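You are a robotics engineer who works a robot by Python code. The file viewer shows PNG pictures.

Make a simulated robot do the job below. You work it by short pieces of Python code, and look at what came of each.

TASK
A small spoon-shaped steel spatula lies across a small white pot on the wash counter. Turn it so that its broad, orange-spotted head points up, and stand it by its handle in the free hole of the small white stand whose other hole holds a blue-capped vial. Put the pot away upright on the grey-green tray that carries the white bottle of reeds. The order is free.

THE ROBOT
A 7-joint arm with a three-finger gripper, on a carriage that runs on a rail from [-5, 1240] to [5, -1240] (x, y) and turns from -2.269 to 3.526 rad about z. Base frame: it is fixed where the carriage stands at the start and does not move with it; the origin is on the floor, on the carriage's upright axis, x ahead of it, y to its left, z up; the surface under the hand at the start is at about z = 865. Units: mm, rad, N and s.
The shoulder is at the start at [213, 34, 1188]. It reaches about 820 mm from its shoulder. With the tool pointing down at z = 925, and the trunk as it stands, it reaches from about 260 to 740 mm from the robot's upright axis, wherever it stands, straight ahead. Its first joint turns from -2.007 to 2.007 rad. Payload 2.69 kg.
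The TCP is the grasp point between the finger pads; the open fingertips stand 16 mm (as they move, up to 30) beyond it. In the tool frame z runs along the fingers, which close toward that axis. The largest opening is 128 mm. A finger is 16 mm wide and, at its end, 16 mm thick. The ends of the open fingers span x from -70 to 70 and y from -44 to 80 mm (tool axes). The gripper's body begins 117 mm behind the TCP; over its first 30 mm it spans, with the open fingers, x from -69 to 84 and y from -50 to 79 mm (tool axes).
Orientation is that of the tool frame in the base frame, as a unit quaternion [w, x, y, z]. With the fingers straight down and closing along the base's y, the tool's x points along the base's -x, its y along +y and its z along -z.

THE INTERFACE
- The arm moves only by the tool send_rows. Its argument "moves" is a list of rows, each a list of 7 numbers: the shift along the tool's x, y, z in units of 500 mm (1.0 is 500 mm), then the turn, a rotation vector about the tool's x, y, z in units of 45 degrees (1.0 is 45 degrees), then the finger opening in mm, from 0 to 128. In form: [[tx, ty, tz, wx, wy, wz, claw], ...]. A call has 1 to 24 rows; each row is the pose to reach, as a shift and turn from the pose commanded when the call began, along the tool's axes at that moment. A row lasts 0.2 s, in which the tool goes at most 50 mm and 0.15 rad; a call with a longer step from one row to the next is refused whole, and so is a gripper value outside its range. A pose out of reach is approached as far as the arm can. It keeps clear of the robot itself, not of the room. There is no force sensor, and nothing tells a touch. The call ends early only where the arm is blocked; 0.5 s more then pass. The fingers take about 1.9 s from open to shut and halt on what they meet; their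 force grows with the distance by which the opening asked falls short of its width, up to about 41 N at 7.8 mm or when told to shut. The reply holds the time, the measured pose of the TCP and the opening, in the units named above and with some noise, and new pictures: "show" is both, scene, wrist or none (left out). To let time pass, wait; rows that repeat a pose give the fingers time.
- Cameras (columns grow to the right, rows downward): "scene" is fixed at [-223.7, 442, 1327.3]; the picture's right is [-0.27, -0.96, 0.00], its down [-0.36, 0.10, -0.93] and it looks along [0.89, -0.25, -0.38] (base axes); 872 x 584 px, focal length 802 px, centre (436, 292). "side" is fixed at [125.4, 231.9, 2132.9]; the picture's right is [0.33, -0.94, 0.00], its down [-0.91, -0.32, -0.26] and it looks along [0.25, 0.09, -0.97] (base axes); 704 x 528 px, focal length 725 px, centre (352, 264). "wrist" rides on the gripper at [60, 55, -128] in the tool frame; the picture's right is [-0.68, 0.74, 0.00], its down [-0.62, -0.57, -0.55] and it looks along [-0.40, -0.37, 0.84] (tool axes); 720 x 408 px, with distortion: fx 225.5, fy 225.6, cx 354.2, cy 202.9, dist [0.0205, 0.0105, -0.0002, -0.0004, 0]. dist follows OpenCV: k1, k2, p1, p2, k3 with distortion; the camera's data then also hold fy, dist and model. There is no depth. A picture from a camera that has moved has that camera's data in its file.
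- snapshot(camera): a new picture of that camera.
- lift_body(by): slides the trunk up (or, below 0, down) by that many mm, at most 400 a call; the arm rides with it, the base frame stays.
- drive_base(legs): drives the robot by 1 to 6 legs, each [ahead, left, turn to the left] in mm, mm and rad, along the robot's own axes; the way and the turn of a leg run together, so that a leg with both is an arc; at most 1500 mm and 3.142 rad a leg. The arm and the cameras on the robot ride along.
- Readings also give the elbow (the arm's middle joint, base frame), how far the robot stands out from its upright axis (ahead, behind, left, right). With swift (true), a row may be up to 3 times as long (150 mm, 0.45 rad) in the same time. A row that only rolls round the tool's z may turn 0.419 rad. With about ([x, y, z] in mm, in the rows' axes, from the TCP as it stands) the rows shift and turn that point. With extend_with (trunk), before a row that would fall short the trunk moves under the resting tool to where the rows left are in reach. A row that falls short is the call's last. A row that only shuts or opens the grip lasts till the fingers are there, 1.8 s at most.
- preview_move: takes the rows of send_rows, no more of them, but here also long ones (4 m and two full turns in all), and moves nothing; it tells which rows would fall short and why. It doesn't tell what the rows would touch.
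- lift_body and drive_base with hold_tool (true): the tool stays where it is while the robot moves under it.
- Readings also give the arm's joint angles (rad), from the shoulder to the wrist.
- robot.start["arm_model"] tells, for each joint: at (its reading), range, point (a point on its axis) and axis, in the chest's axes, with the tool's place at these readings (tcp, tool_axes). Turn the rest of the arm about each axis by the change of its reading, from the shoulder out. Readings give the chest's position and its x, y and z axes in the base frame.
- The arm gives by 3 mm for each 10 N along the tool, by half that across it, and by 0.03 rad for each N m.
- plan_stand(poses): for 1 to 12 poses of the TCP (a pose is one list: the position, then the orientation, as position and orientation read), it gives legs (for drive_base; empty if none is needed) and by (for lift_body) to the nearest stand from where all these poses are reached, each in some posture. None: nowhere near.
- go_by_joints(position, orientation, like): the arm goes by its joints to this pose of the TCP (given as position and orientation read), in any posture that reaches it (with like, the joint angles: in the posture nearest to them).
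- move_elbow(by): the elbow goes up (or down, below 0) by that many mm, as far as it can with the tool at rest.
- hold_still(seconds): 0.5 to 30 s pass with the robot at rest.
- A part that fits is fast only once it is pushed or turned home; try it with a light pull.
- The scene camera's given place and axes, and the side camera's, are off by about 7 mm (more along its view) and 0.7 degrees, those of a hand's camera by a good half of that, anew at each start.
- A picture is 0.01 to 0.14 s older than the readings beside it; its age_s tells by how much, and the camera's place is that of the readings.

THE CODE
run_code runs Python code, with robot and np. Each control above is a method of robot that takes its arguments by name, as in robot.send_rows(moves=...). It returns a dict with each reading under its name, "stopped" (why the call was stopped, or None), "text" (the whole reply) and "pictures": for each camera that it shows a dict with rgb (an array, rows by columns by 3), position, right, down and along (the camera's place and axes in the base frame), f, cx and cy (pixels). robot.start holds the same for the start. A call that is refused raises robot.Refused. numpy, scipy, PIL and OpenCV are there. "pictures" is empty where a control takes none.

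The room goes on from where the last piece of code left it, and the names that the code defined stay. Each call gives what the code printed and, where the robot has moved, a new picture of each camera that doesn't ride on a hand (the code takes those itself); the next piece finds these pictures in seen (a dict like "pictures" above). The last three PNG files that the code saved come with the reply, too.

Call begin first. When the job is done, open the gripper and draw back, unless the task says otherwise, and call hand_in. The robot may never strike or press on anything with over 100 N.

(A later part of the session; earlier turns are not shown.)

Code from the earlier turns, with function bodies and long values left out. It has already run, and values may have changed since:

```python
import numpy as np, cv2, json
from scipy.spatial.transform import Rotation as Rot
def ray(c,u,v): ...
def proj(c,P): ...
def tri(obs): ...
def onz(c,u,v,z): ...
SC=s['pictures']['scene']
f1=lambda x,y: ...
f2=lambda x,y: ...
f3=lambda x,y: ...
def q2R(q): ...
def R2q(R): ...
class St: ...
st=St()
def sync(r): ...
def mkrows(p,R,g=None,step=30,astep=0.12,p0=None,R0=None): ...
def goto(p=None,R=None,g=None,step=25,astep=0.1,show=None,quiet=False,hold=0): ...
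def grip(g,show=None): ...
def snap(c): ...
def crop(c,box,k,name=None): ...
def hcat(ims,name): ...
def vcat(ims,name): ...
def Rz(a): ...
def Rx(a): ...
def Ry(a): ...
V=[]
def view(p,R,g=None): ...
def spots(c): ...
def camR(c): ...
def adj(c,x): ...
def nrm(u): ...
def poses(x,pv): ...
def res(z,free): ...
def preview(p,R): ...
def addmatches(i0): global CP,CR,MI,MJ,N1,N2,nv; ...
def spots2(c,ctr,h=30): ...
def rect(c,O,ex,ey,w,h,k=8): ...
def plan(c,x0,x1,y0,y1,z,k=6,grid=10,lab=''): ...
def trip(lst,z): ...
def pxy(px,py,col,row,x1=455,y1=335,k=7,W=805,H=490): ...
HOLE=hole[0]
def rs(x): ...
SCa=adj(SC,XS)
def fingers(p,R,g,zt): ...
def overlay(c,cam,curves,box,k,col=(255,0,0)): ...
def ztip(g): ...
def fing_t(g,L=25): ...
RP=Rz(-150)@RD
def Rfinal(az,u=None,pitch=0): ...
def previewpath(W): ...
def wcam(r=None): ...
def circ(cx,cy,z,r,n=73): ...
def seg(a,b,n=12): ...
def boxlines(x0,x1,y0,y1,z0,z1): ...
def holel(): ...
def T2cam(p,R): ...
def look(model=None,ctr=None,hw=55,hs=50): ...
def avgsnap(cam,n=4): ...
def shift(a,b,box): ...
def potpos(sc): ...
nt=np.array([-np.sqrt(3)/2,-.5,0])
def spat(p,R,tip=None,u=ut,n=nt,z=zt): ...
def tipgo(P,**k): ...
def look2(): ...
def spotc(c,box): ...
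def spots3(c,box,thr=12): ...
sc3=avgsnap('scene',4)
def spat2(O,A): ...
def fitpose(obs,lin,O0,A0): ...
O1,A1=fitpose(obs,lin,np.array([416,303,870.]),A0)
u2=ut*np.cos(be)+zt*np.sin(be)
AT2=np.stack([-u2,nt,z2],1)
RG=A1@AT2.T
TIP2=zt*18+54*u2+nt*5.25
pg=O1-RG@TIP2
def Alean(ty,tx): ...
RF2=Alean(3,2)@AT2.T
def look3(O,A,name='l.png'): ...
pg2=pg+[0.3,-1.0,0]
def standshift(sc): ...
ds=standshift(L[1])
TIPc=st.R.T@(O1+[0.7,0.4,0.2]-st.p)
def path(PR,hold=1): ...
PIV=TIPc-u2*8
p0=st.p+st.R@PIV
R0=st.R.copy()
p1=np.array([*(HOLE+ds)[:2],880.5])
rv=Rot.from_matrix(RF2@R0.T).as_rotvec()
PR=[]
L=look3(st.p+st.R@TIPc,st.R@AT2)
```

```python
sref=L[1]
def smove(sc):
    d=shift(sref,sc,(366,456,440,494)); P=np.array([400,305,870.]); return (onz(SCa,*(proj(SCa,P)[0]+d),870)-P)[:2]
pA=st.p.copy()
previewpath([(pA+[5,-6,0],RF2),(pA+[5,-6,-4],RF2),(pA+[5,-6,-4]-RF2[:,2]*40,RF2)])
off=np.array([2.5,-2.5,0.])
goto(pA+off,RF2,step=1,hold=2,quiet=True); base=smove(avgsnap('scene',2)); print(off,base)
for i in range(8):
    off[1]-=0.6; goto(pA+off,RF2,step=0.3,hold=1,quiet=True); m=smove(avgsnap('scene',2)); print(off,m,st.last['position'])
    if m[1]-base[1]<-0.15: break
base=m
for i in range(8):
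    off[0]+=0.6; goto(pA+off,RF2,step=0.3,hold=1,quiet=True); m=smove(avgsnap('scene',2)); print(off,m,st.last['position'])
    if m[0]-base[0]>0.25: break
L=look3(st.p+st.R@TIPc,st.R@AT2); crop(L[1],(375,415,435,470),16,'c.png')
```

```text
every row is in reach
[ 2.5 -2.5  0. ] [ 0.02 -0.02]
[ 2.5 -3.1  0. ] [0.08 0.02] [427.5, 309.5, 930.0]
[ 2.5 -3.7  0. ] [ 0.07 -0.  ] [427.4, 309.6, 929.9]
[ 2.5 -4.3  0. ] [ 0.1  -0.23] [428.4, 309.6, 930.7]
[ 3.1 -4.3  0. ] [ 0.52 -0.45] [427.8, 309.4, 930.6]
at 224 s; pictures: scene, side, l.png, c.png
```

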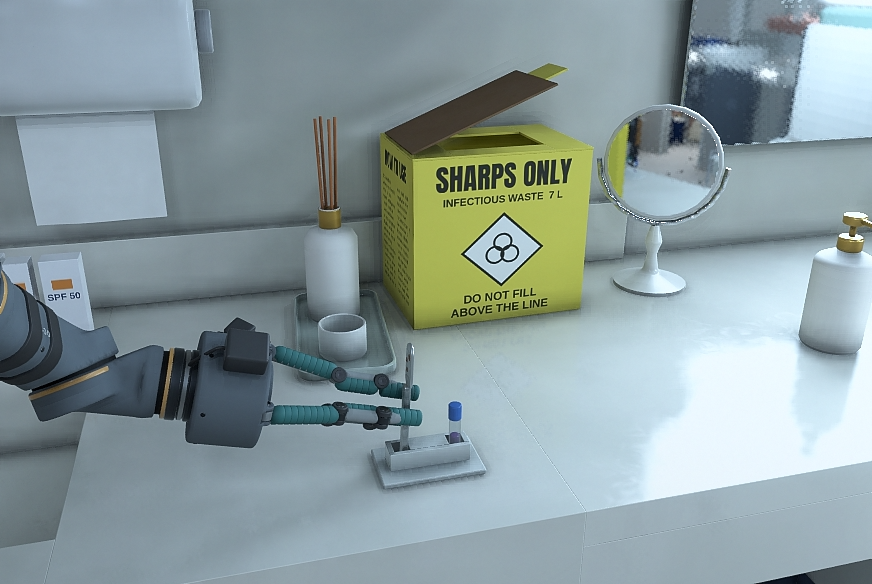

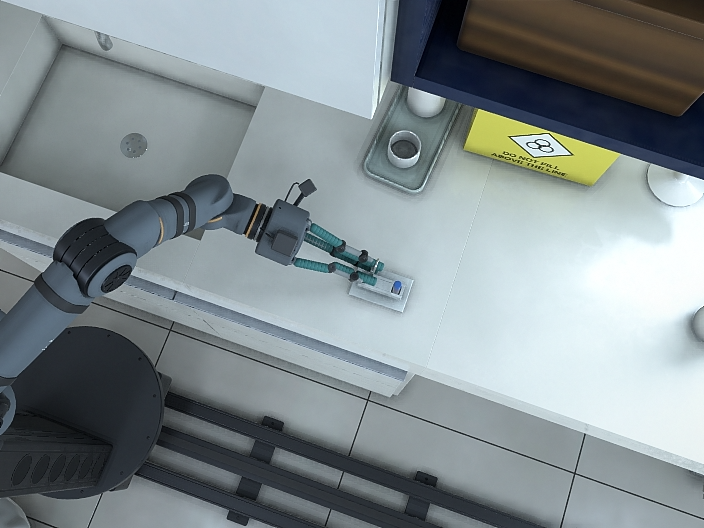

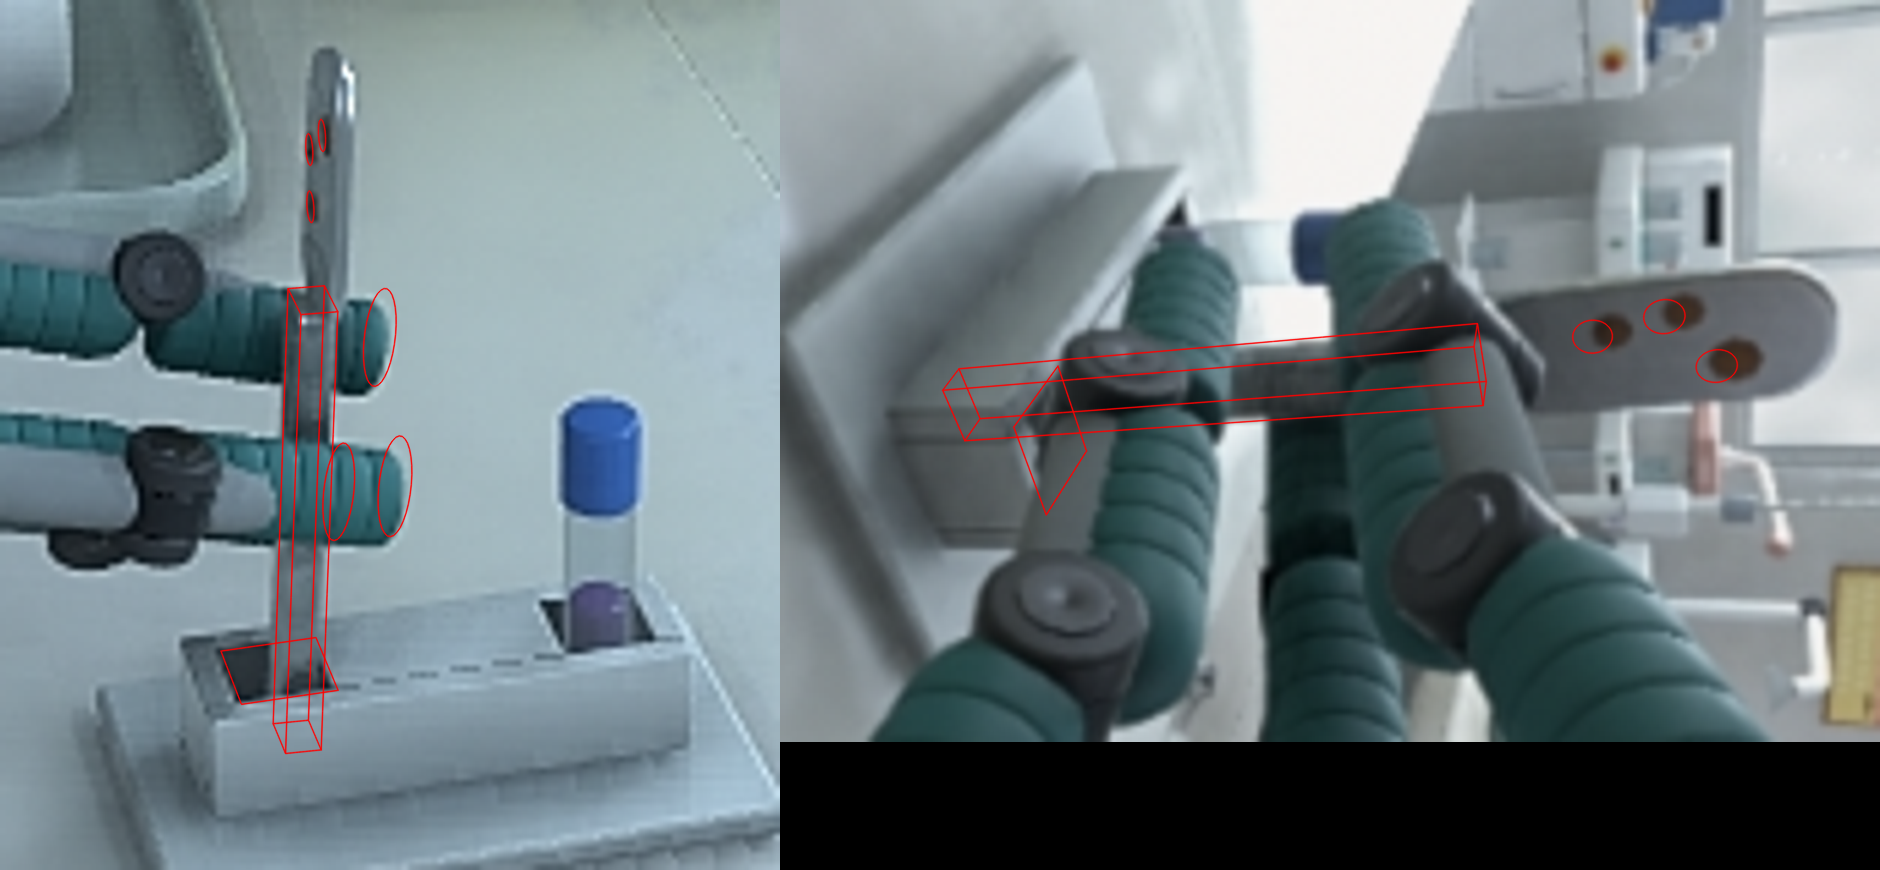

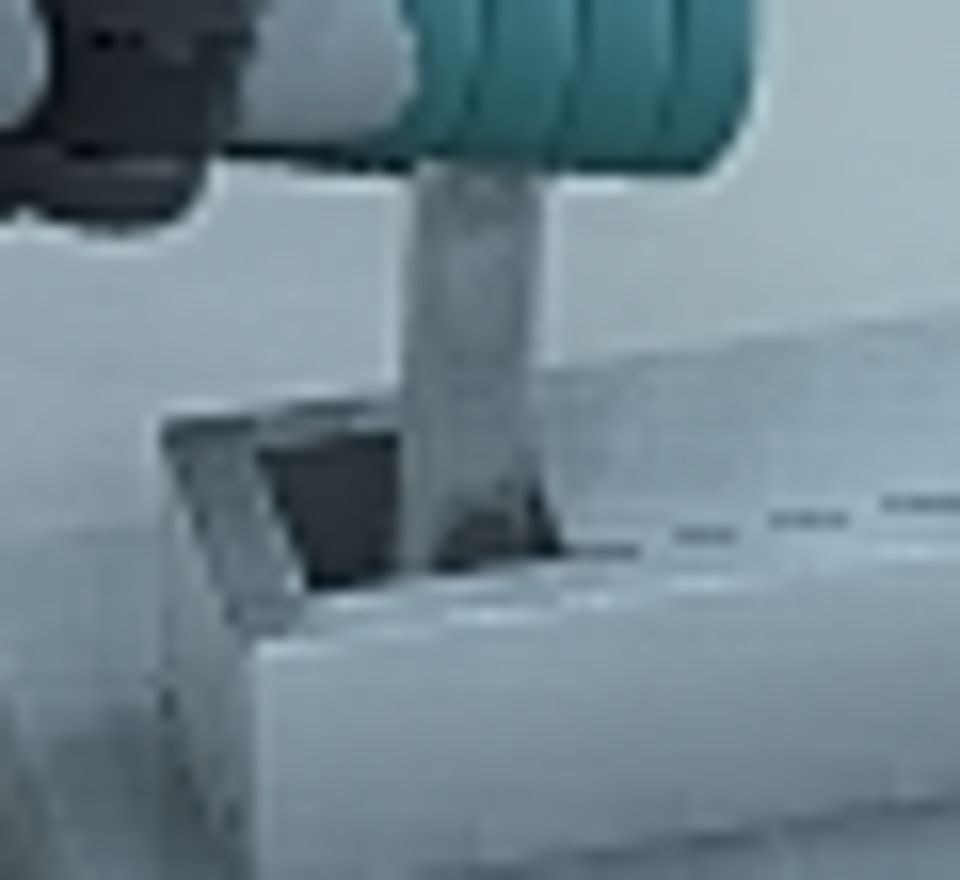

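```python
for i in range(2):
    off[0]+=0.6; goto(pA+off,RF2,step=0.3,hold=1,quiet=True); m=smove(avgsnap('scene',2)); print(off,m,st.last['position'])
ref=avgsnap('scene',3); wref=avgsnap('wrist',2); prev=0
for i in range(6):
    off[2]-=0.8; goto(pA+off,RF2,step=0.4,hold=2,quiet=True); sc=avgsnap('scene',3); wv=avgsnap('wrist',2)
    d=shift(ref,sc,(400,338,422,375)); print(off,'head',d,'body',shift(ref,sc,(200,322,275,380)),'stand',smove(sc),'spots in wrist',shift(wref,wv,(408,175,448,197)))
    if i>=2 and d[1]-prev<0.2: break
    prev=d[1]
```

```text
[ 3.7 -4.3  0. ] [ 1.66 -0.68] [430.7, 307.6, 930.4]
[ 4.3 -4.3  0. ] [ 1.68 -0.64] [430.7, 307.6, 930.4]
[ 4.3 -4.3 -0.8] head [-0.01 -0.03] body [ 0. -0.] stand [ 1.73 -0.64] spots in wrist [0. 0.]
[ 4.3 -4.3 -1.6] head [-1.02  1.03] body [-0.95  1.13] stand [ 1.89 -0.58] spots in wrist [-0.01  0.02]
[ 4.3 -4.3 -2.4] head [-0.97  2.02] body [-0.87  2.21] stand [ 1.9  -0.57] spots in wrist [-0.02  0.02]
[ 4.3 -4.3 -3.2] head [0.09 2.38] body [0.48 2.61] stand [ 2.42 -1.22] spots in wrist [-0. -0.]
[ 4.3 -4.3 -4. ] head [-1.09  2.9 ] body [-0.94  3.59] stand [ 2.29 -0.52] spots in wrist [0.05 0.13]
[ 4.3 -4.3 -4.8] head [-1.18  3.01] body [-1.07  3.54] stand [ 2.22 -0.49] spots in wrist [0.05 0.14]
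at 231 s; pictures: scene, side
```

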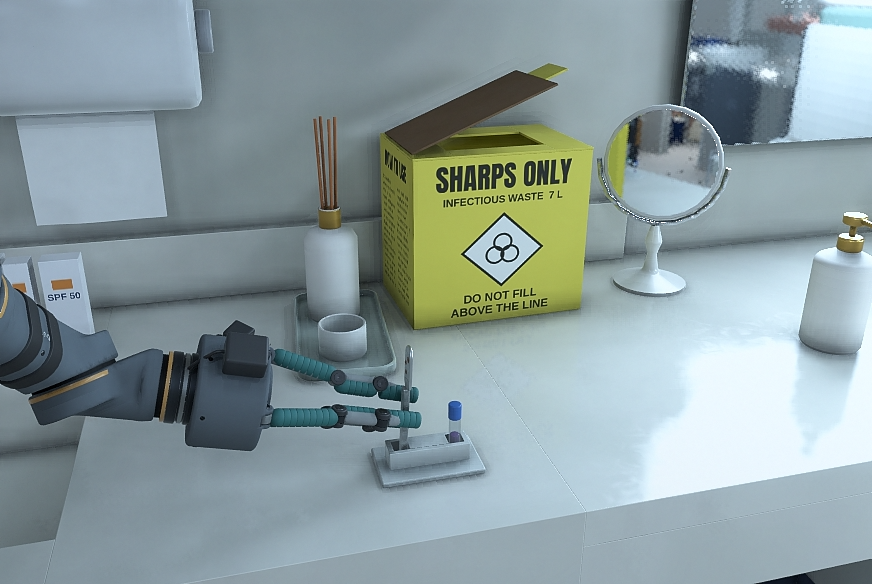

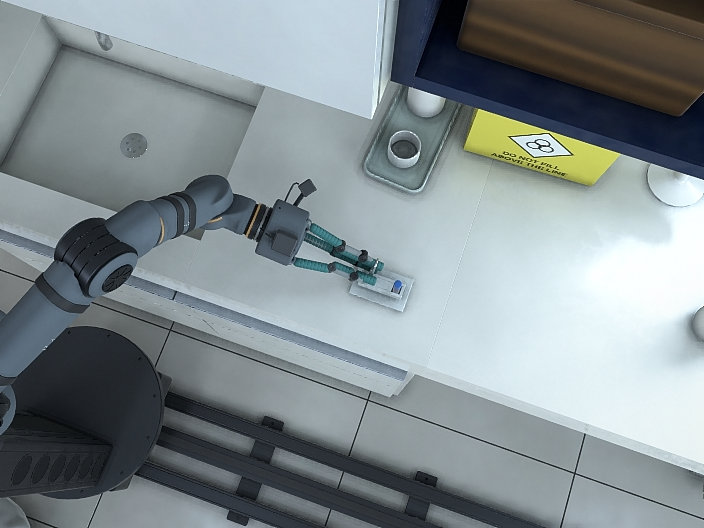

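```python
def rep():
    sc=avgsnap('scene',3); d=shift(ref,sc,(400,338,422,375)); m=smove(sc); print(off,'head',d,'stand',m,'rel y',round(-d[0]/1.12-m[1],2)); return d,m,sc
off[2]=-3.2; goto(pA+off,RF2,step=0.4,hold=2,quiet=True); d,m0,sc=rep()
for i in range(4):
    off[1]-=0.5; goto(pA+off,RF2,step=0.25,hold=2,quiet=True); d,m,sc=rep()
    if m[1]-m0[1]<-0.25: break
crop(sc,(375,415,435,470),16,'c.png')
```

```text
[ 4.3 -4.3 -3.2] head [-1.12  2.88] stand [ 2.28 -0.45] rel y 1.45
[ 4.3 -4.8 -3.2] head [-0.2   2.84] stand [ 2.28 -0.6 ] rel y 0.78
[ 4.3 -5.3 -3.2] head [0.86 2.81] stand [ 2.18 -1.68] rel y 0.91
at 234 s; pictures: scene, side, c.png
```

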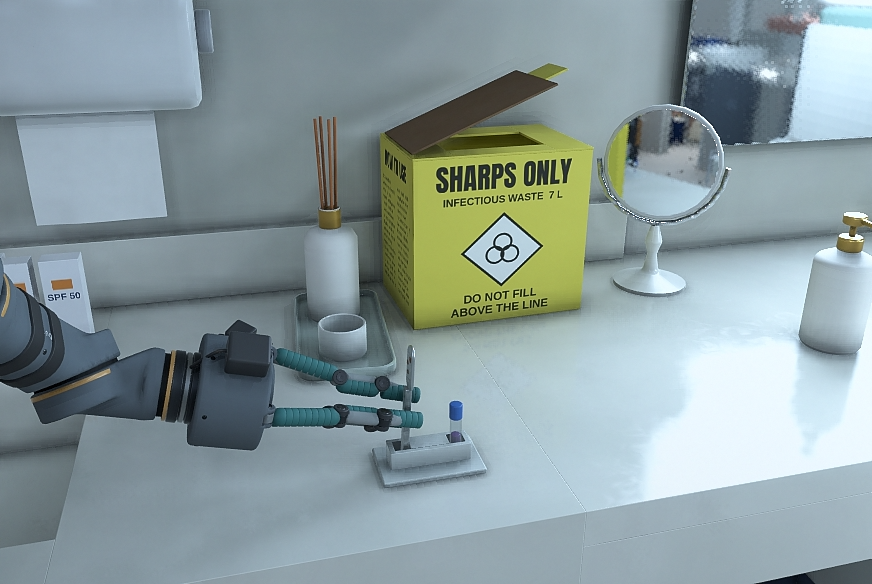

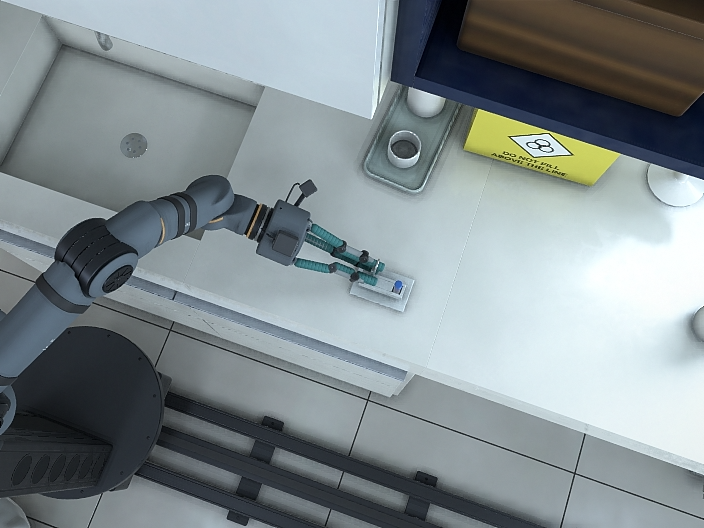

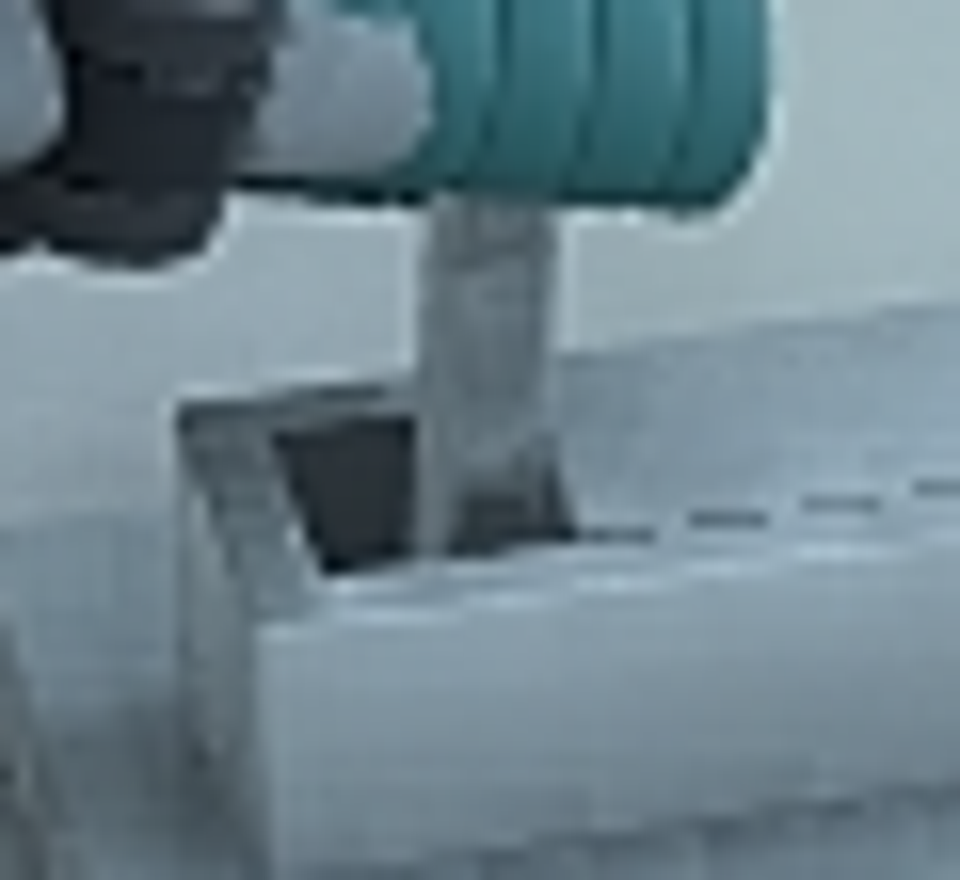

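```python
pre=sc
r=robot.send_rows(moves=[[0,0,0,0,0,0,24.]]); st.g=24.; st.last=r
for i in range(3):
    sc=avgsnap('scene',2); print(r['gripper_width'],shift(pre,sc,(400,338,424,375)),smove(sc)); robot.hold_still(seconds=1.5)
wv=avgsnap('wrist',2)
hcat([crop(sc,(355,335,485,480),6),crop(wv,(265,125,465,260),5.5)],'a.png')
```

```text
24.1 [1.25 2.04] [ 2.16 -1.64]
24.1 [1.5  1.79] [ 2.2  -1.65]
24.1 [1.51 1.81] [ 2.19 -1.64]
at 240 s; pictures: scene, side, a.png
```

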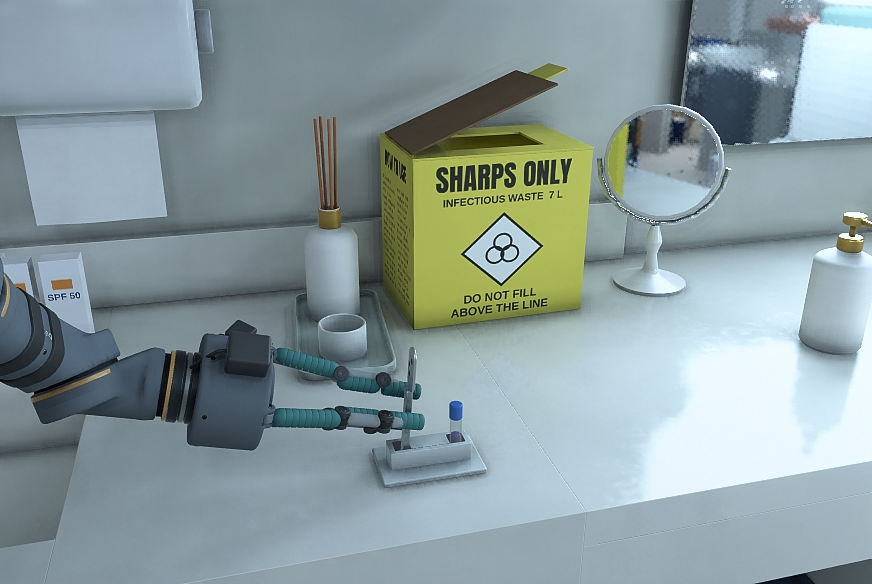

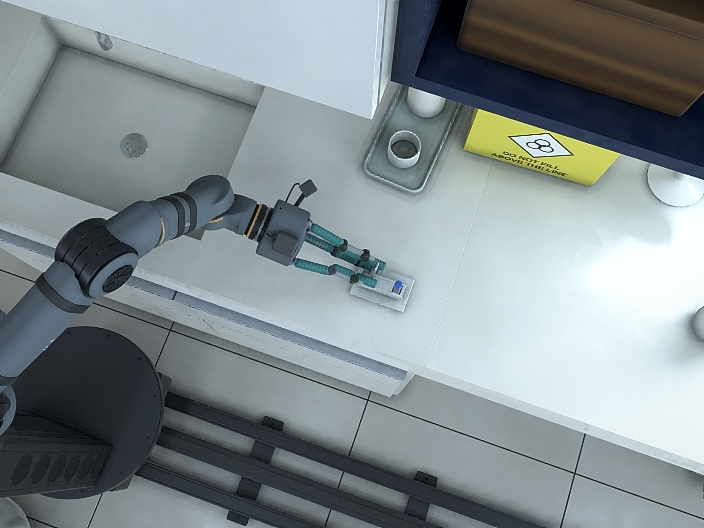

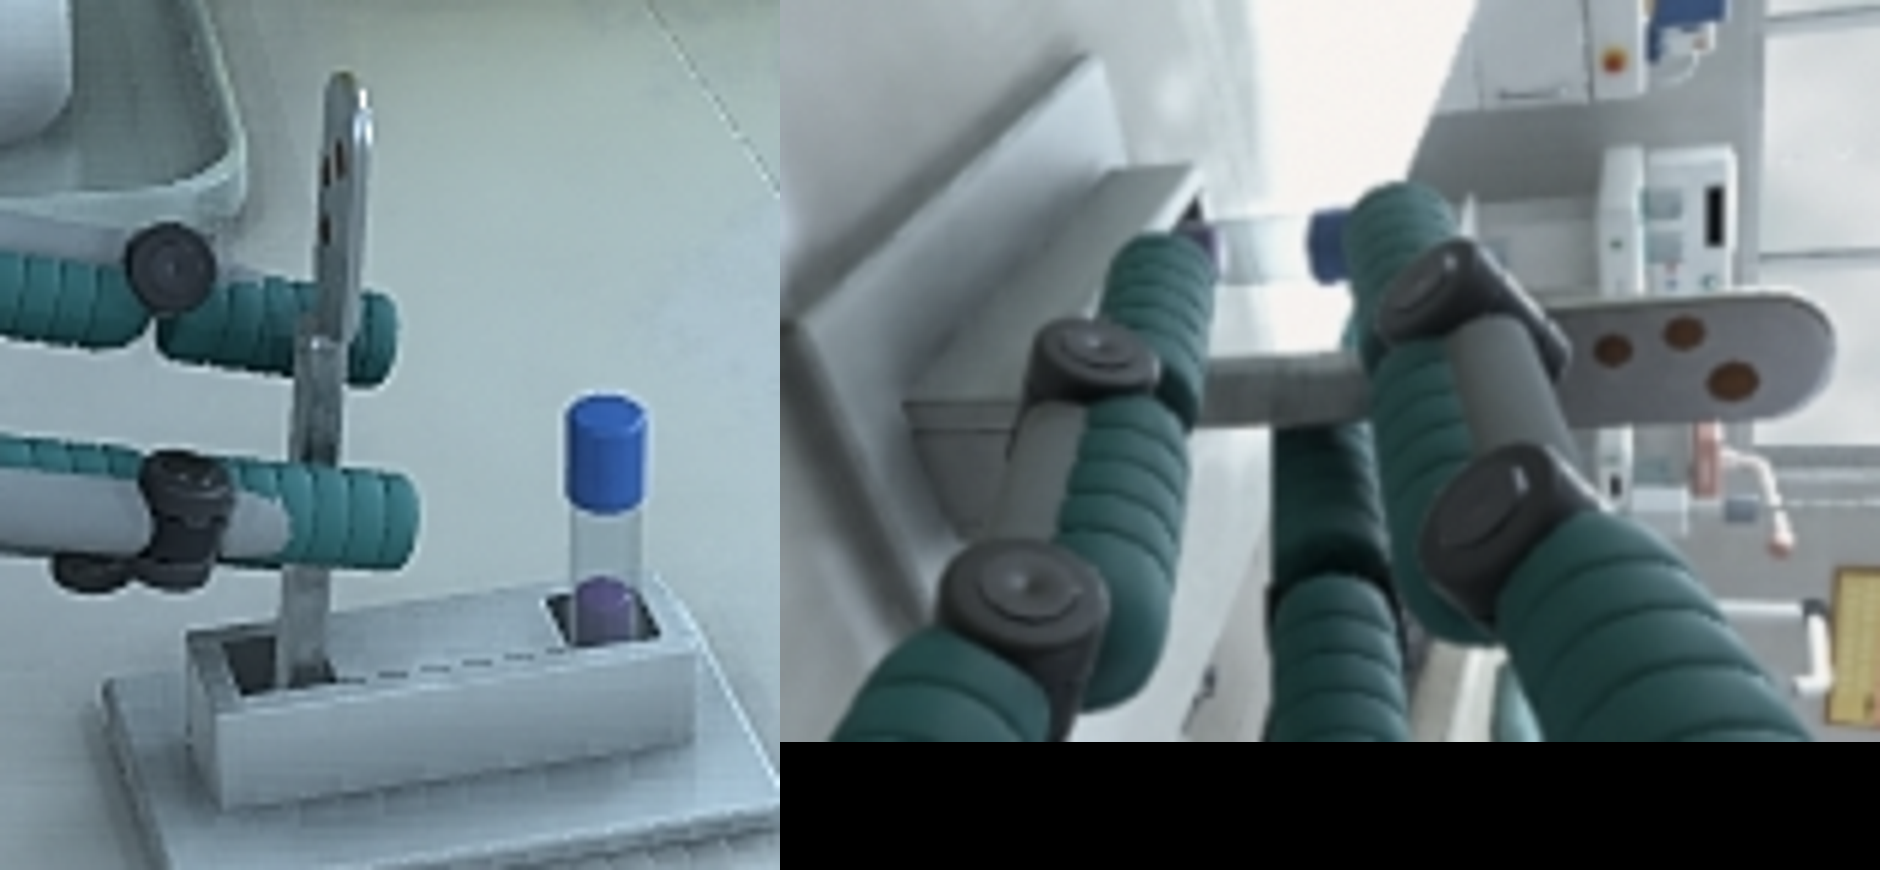

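```python
post=sc
goto(g=34,hold=2)
print(shift(post,avgsnap('scene',2),(400,338,424,375)))
previewpath([(st.p-RF2[:,2]*30,RF2),(st.p-RF2[:,2]*70+[0,0,30],RF2)])
goto(st.p-RF2[:,2]*30,RF2,step=3)
print(shift(post,avgsnap('scene',2),(402,338,424,372)))
goto(st.p-RF2[:,2]*40+[0,0,30],RF2,step=10,hold=1)
sA=avgsnap('scene',4); wA=wcam(); wA['rgb']=avgsnap('wrist',3)['rgb']
hcat([crop(sA,(355,335,495,495),6),crop(wA,(245,115,445,275),6)],'a.png')
```

```text
t 240.7 pos [429.4, 307.6, 926.8] err [-1.35  0.36 -1.18] mrad [ 0.93 -0.56 -1.32] w 33.9 q [1.895, -1.471, 1.248, 1.133, -2.051, 1.285, 3.007]
[-0.02 -0.01]
every row is in reach
t 243.3 pos [430.6, 338.2, 934.3] err [-0.42  1.98 -1.44] mrad [ 0.93 -0.56 -1.32] w 33.9 q [1.927, -1.56, 1.204, 1.203, -2.037, 1.337, 3.014]
[0.03 0.01]
t 245.0 pos [430.7, 377.3, 974.9] err [-0.68  2.44 -1.19] mrad [ 1.71 -0.92  1.37] w 33.9 q [1.941, -1.655, 1.093, 1.314, -2.0, 1.405, 2.988]
at 245 s; pictures: scene, side
```

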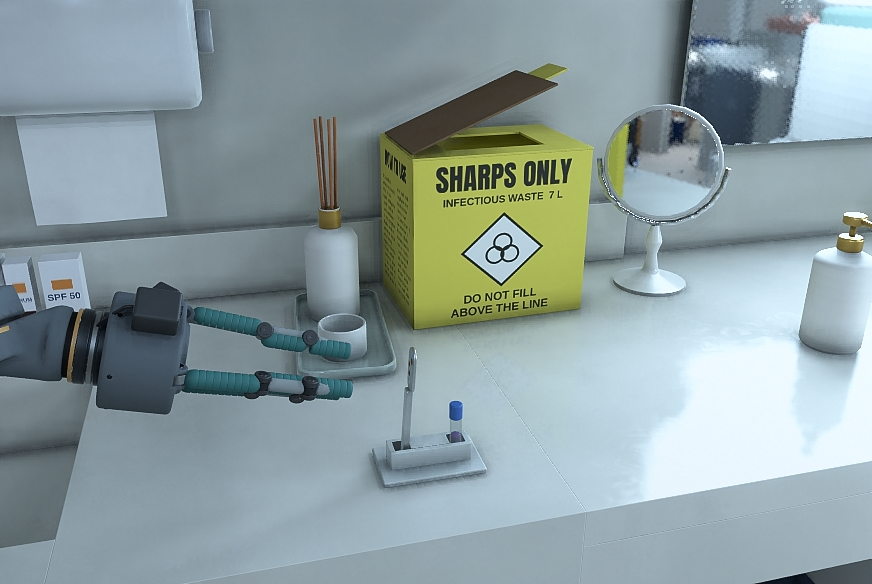

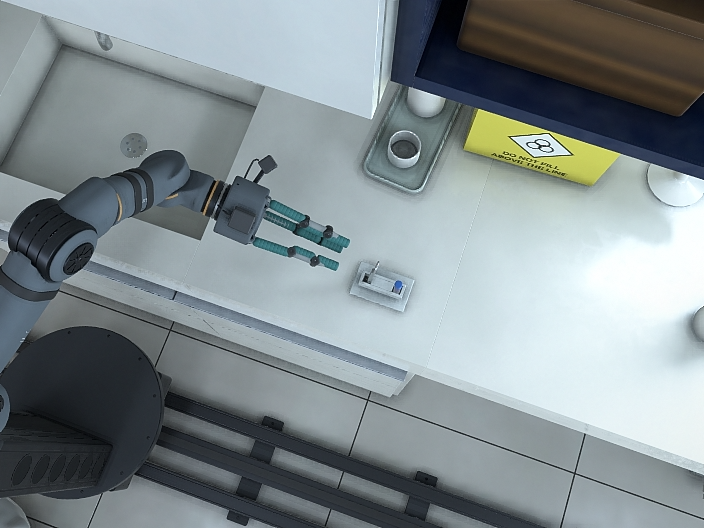

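```python
previewpath([([410,480,1040],RP)])
goto([410,480,1040],RP,astep=0.1)
goto(g=128,hold=1)
sB=avgsnap('scene',4)
robot.hold_still(seconds=20)
sC=avgsnap('scene',4)
print('spatula drift px',shift(sA,sB,(400,340,424,400)),shift(sB,sC,(400,340,424,400)),'pot',shift(sB,sC,(312,308,372,365)))
print('stand moved mm',standshift(sC))
for n,b_ in dict(bottle=(300,195,362,285),reeds=(305,112,345,200),sharps=(420,150,595,320),mirror=(605,225,695,300),boxes=(0,250,100,360),tray=(292,365,400,385)).items(): print(n,shift(SC,sC,b_) if n not in('sharps',) else shift(V[3]['sc'],sC,b_))
u=proj(wA,[425,286,975])[0].astype(int); sw=spots3(wA,(u[0]-20,u[1]-15,u[0]+20,u[1]+15),20); print(sw)
top=tri([(SCa,413.3,347.5),(wA,*np.mean([q[:2] for q in sw],0))])
hcat([crop(sC,(285,290,505,500),5),crop(wA,(245,115,445,275),4)],'fin.png')
```

```text
every row is in reach
t 248.3 pos [408.0, 479.7, 1040.2] err [-2.  -0.3  0.2] mrad [-0.   -0.    0.31] w 33.9 q [1.389, -0.67, 0.641, 1.021, -0.555, 1.785, 1.337]
t 250.0 pos [407.9, 480.2, 1039.8] err [-2.1  0.2 -0.2] mrad [1.93 0.52 0.31] w 127.8 q [1.391, -0.672, 0.639, 1.025, -0.553, 1.784, 1.337]
spatula drift px [-0.01 -0.  ] [ 0. -0.] pot [-0.  0.]
stand moved mm [ 2.42 -0.17  0.  ]
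bottle [ 0.16 -0.02]
reeds [-0.04  0.11]
sharps [ 0. -0.]
mirror [-0.06 -0.02]
boxes [-0.04  0.02]
tray [-0.04 -0.01]
[(371.6355242162368, 155.25040069977135, 13)]
at 270 s; pictures: scene, side, fin.png
```

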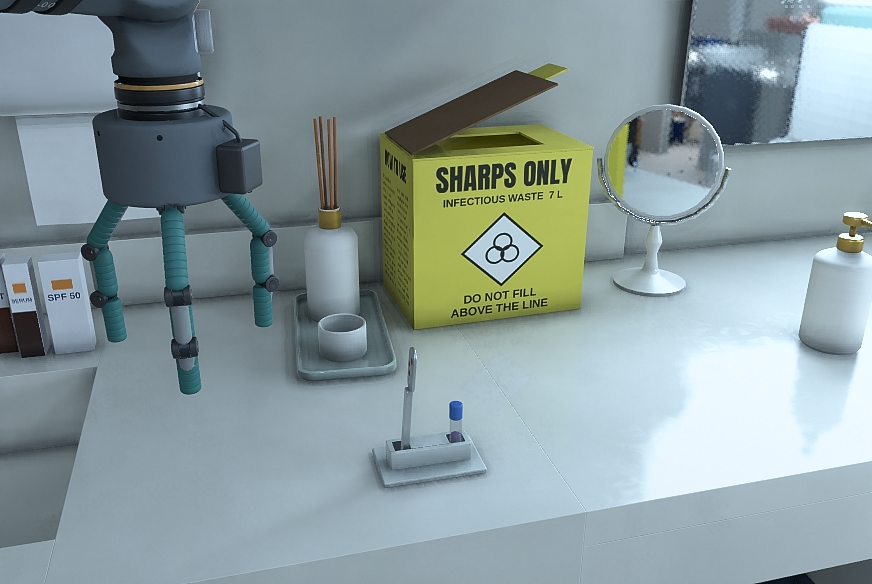

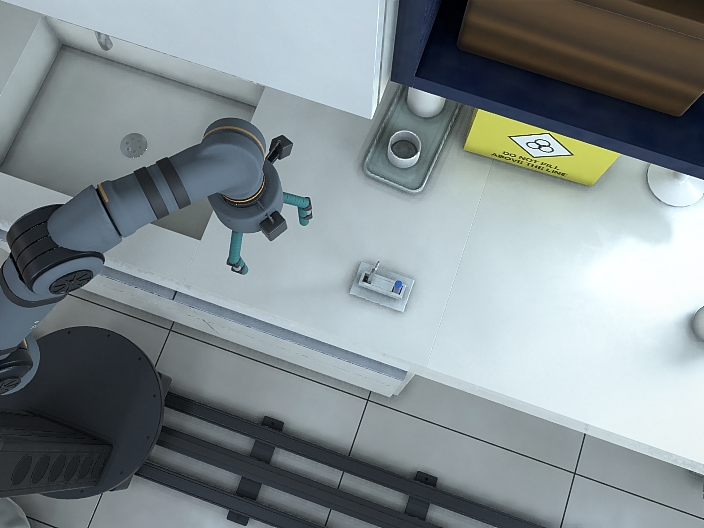

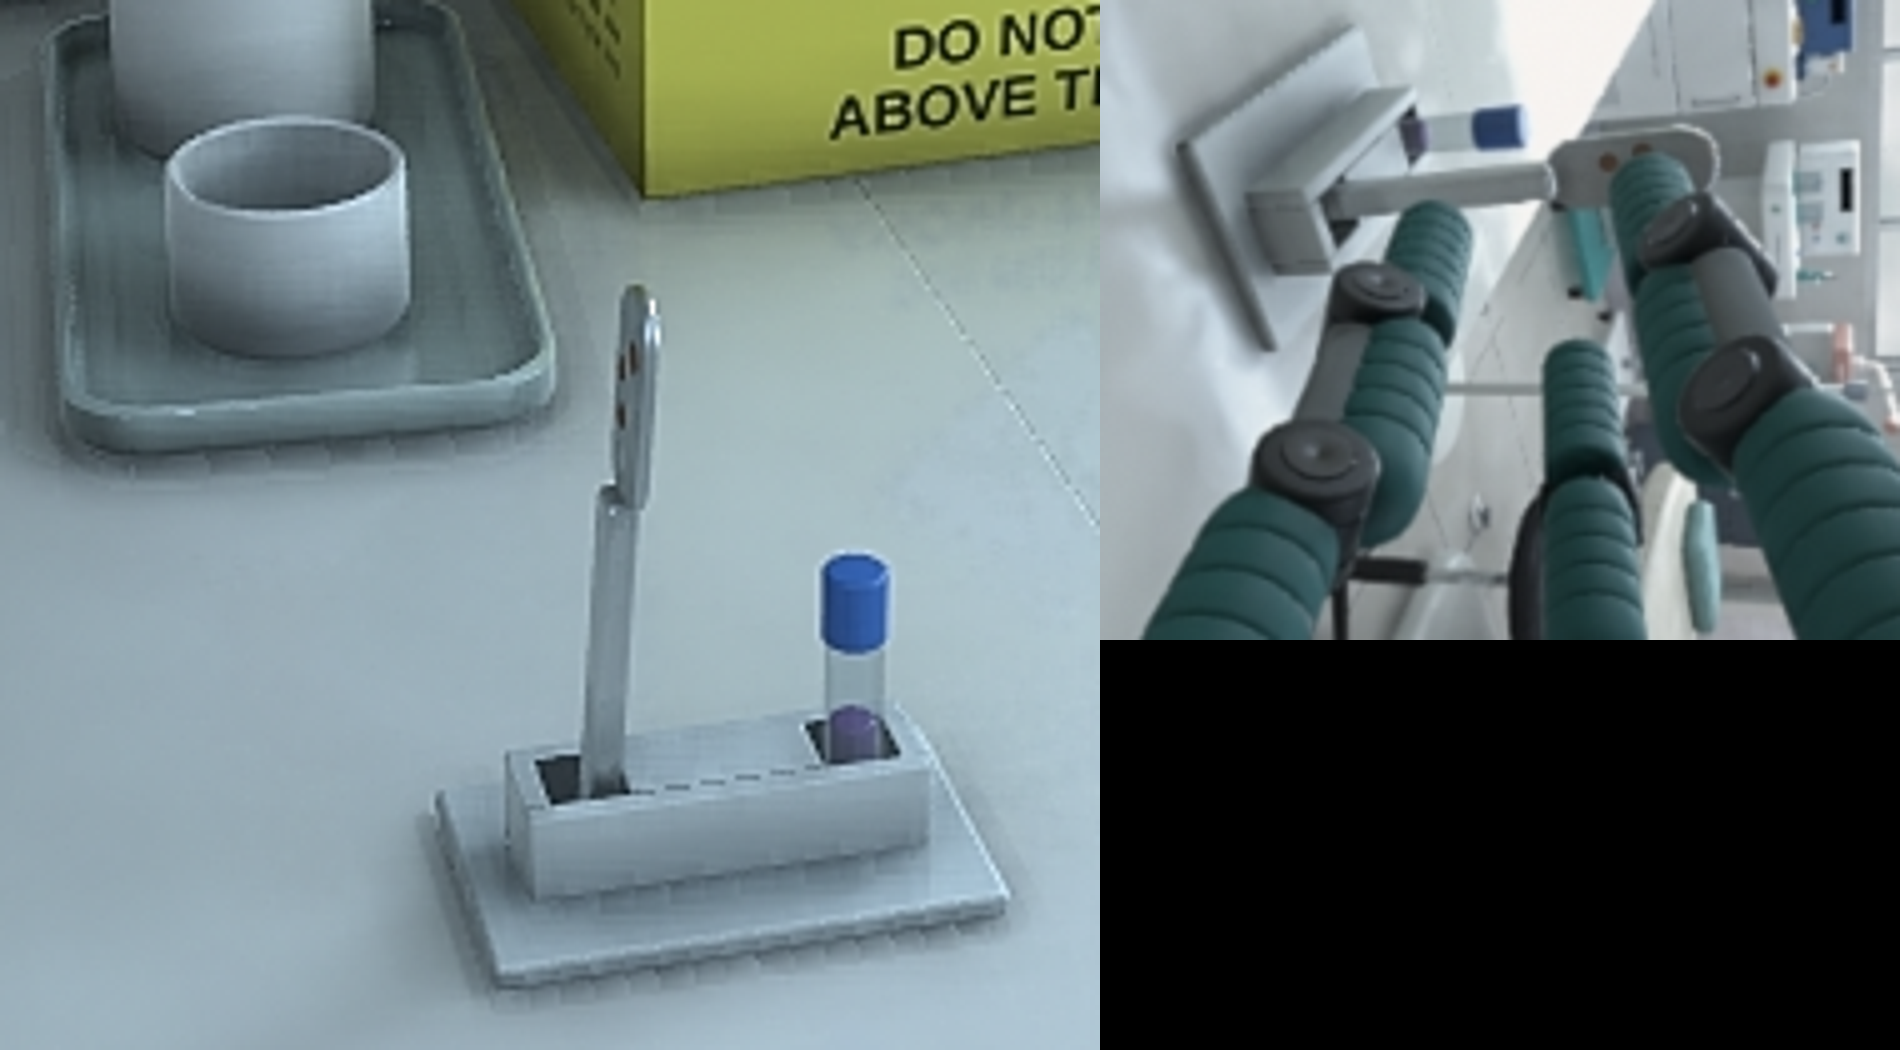

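Request:
hand_in()

```text
Handed in.
```

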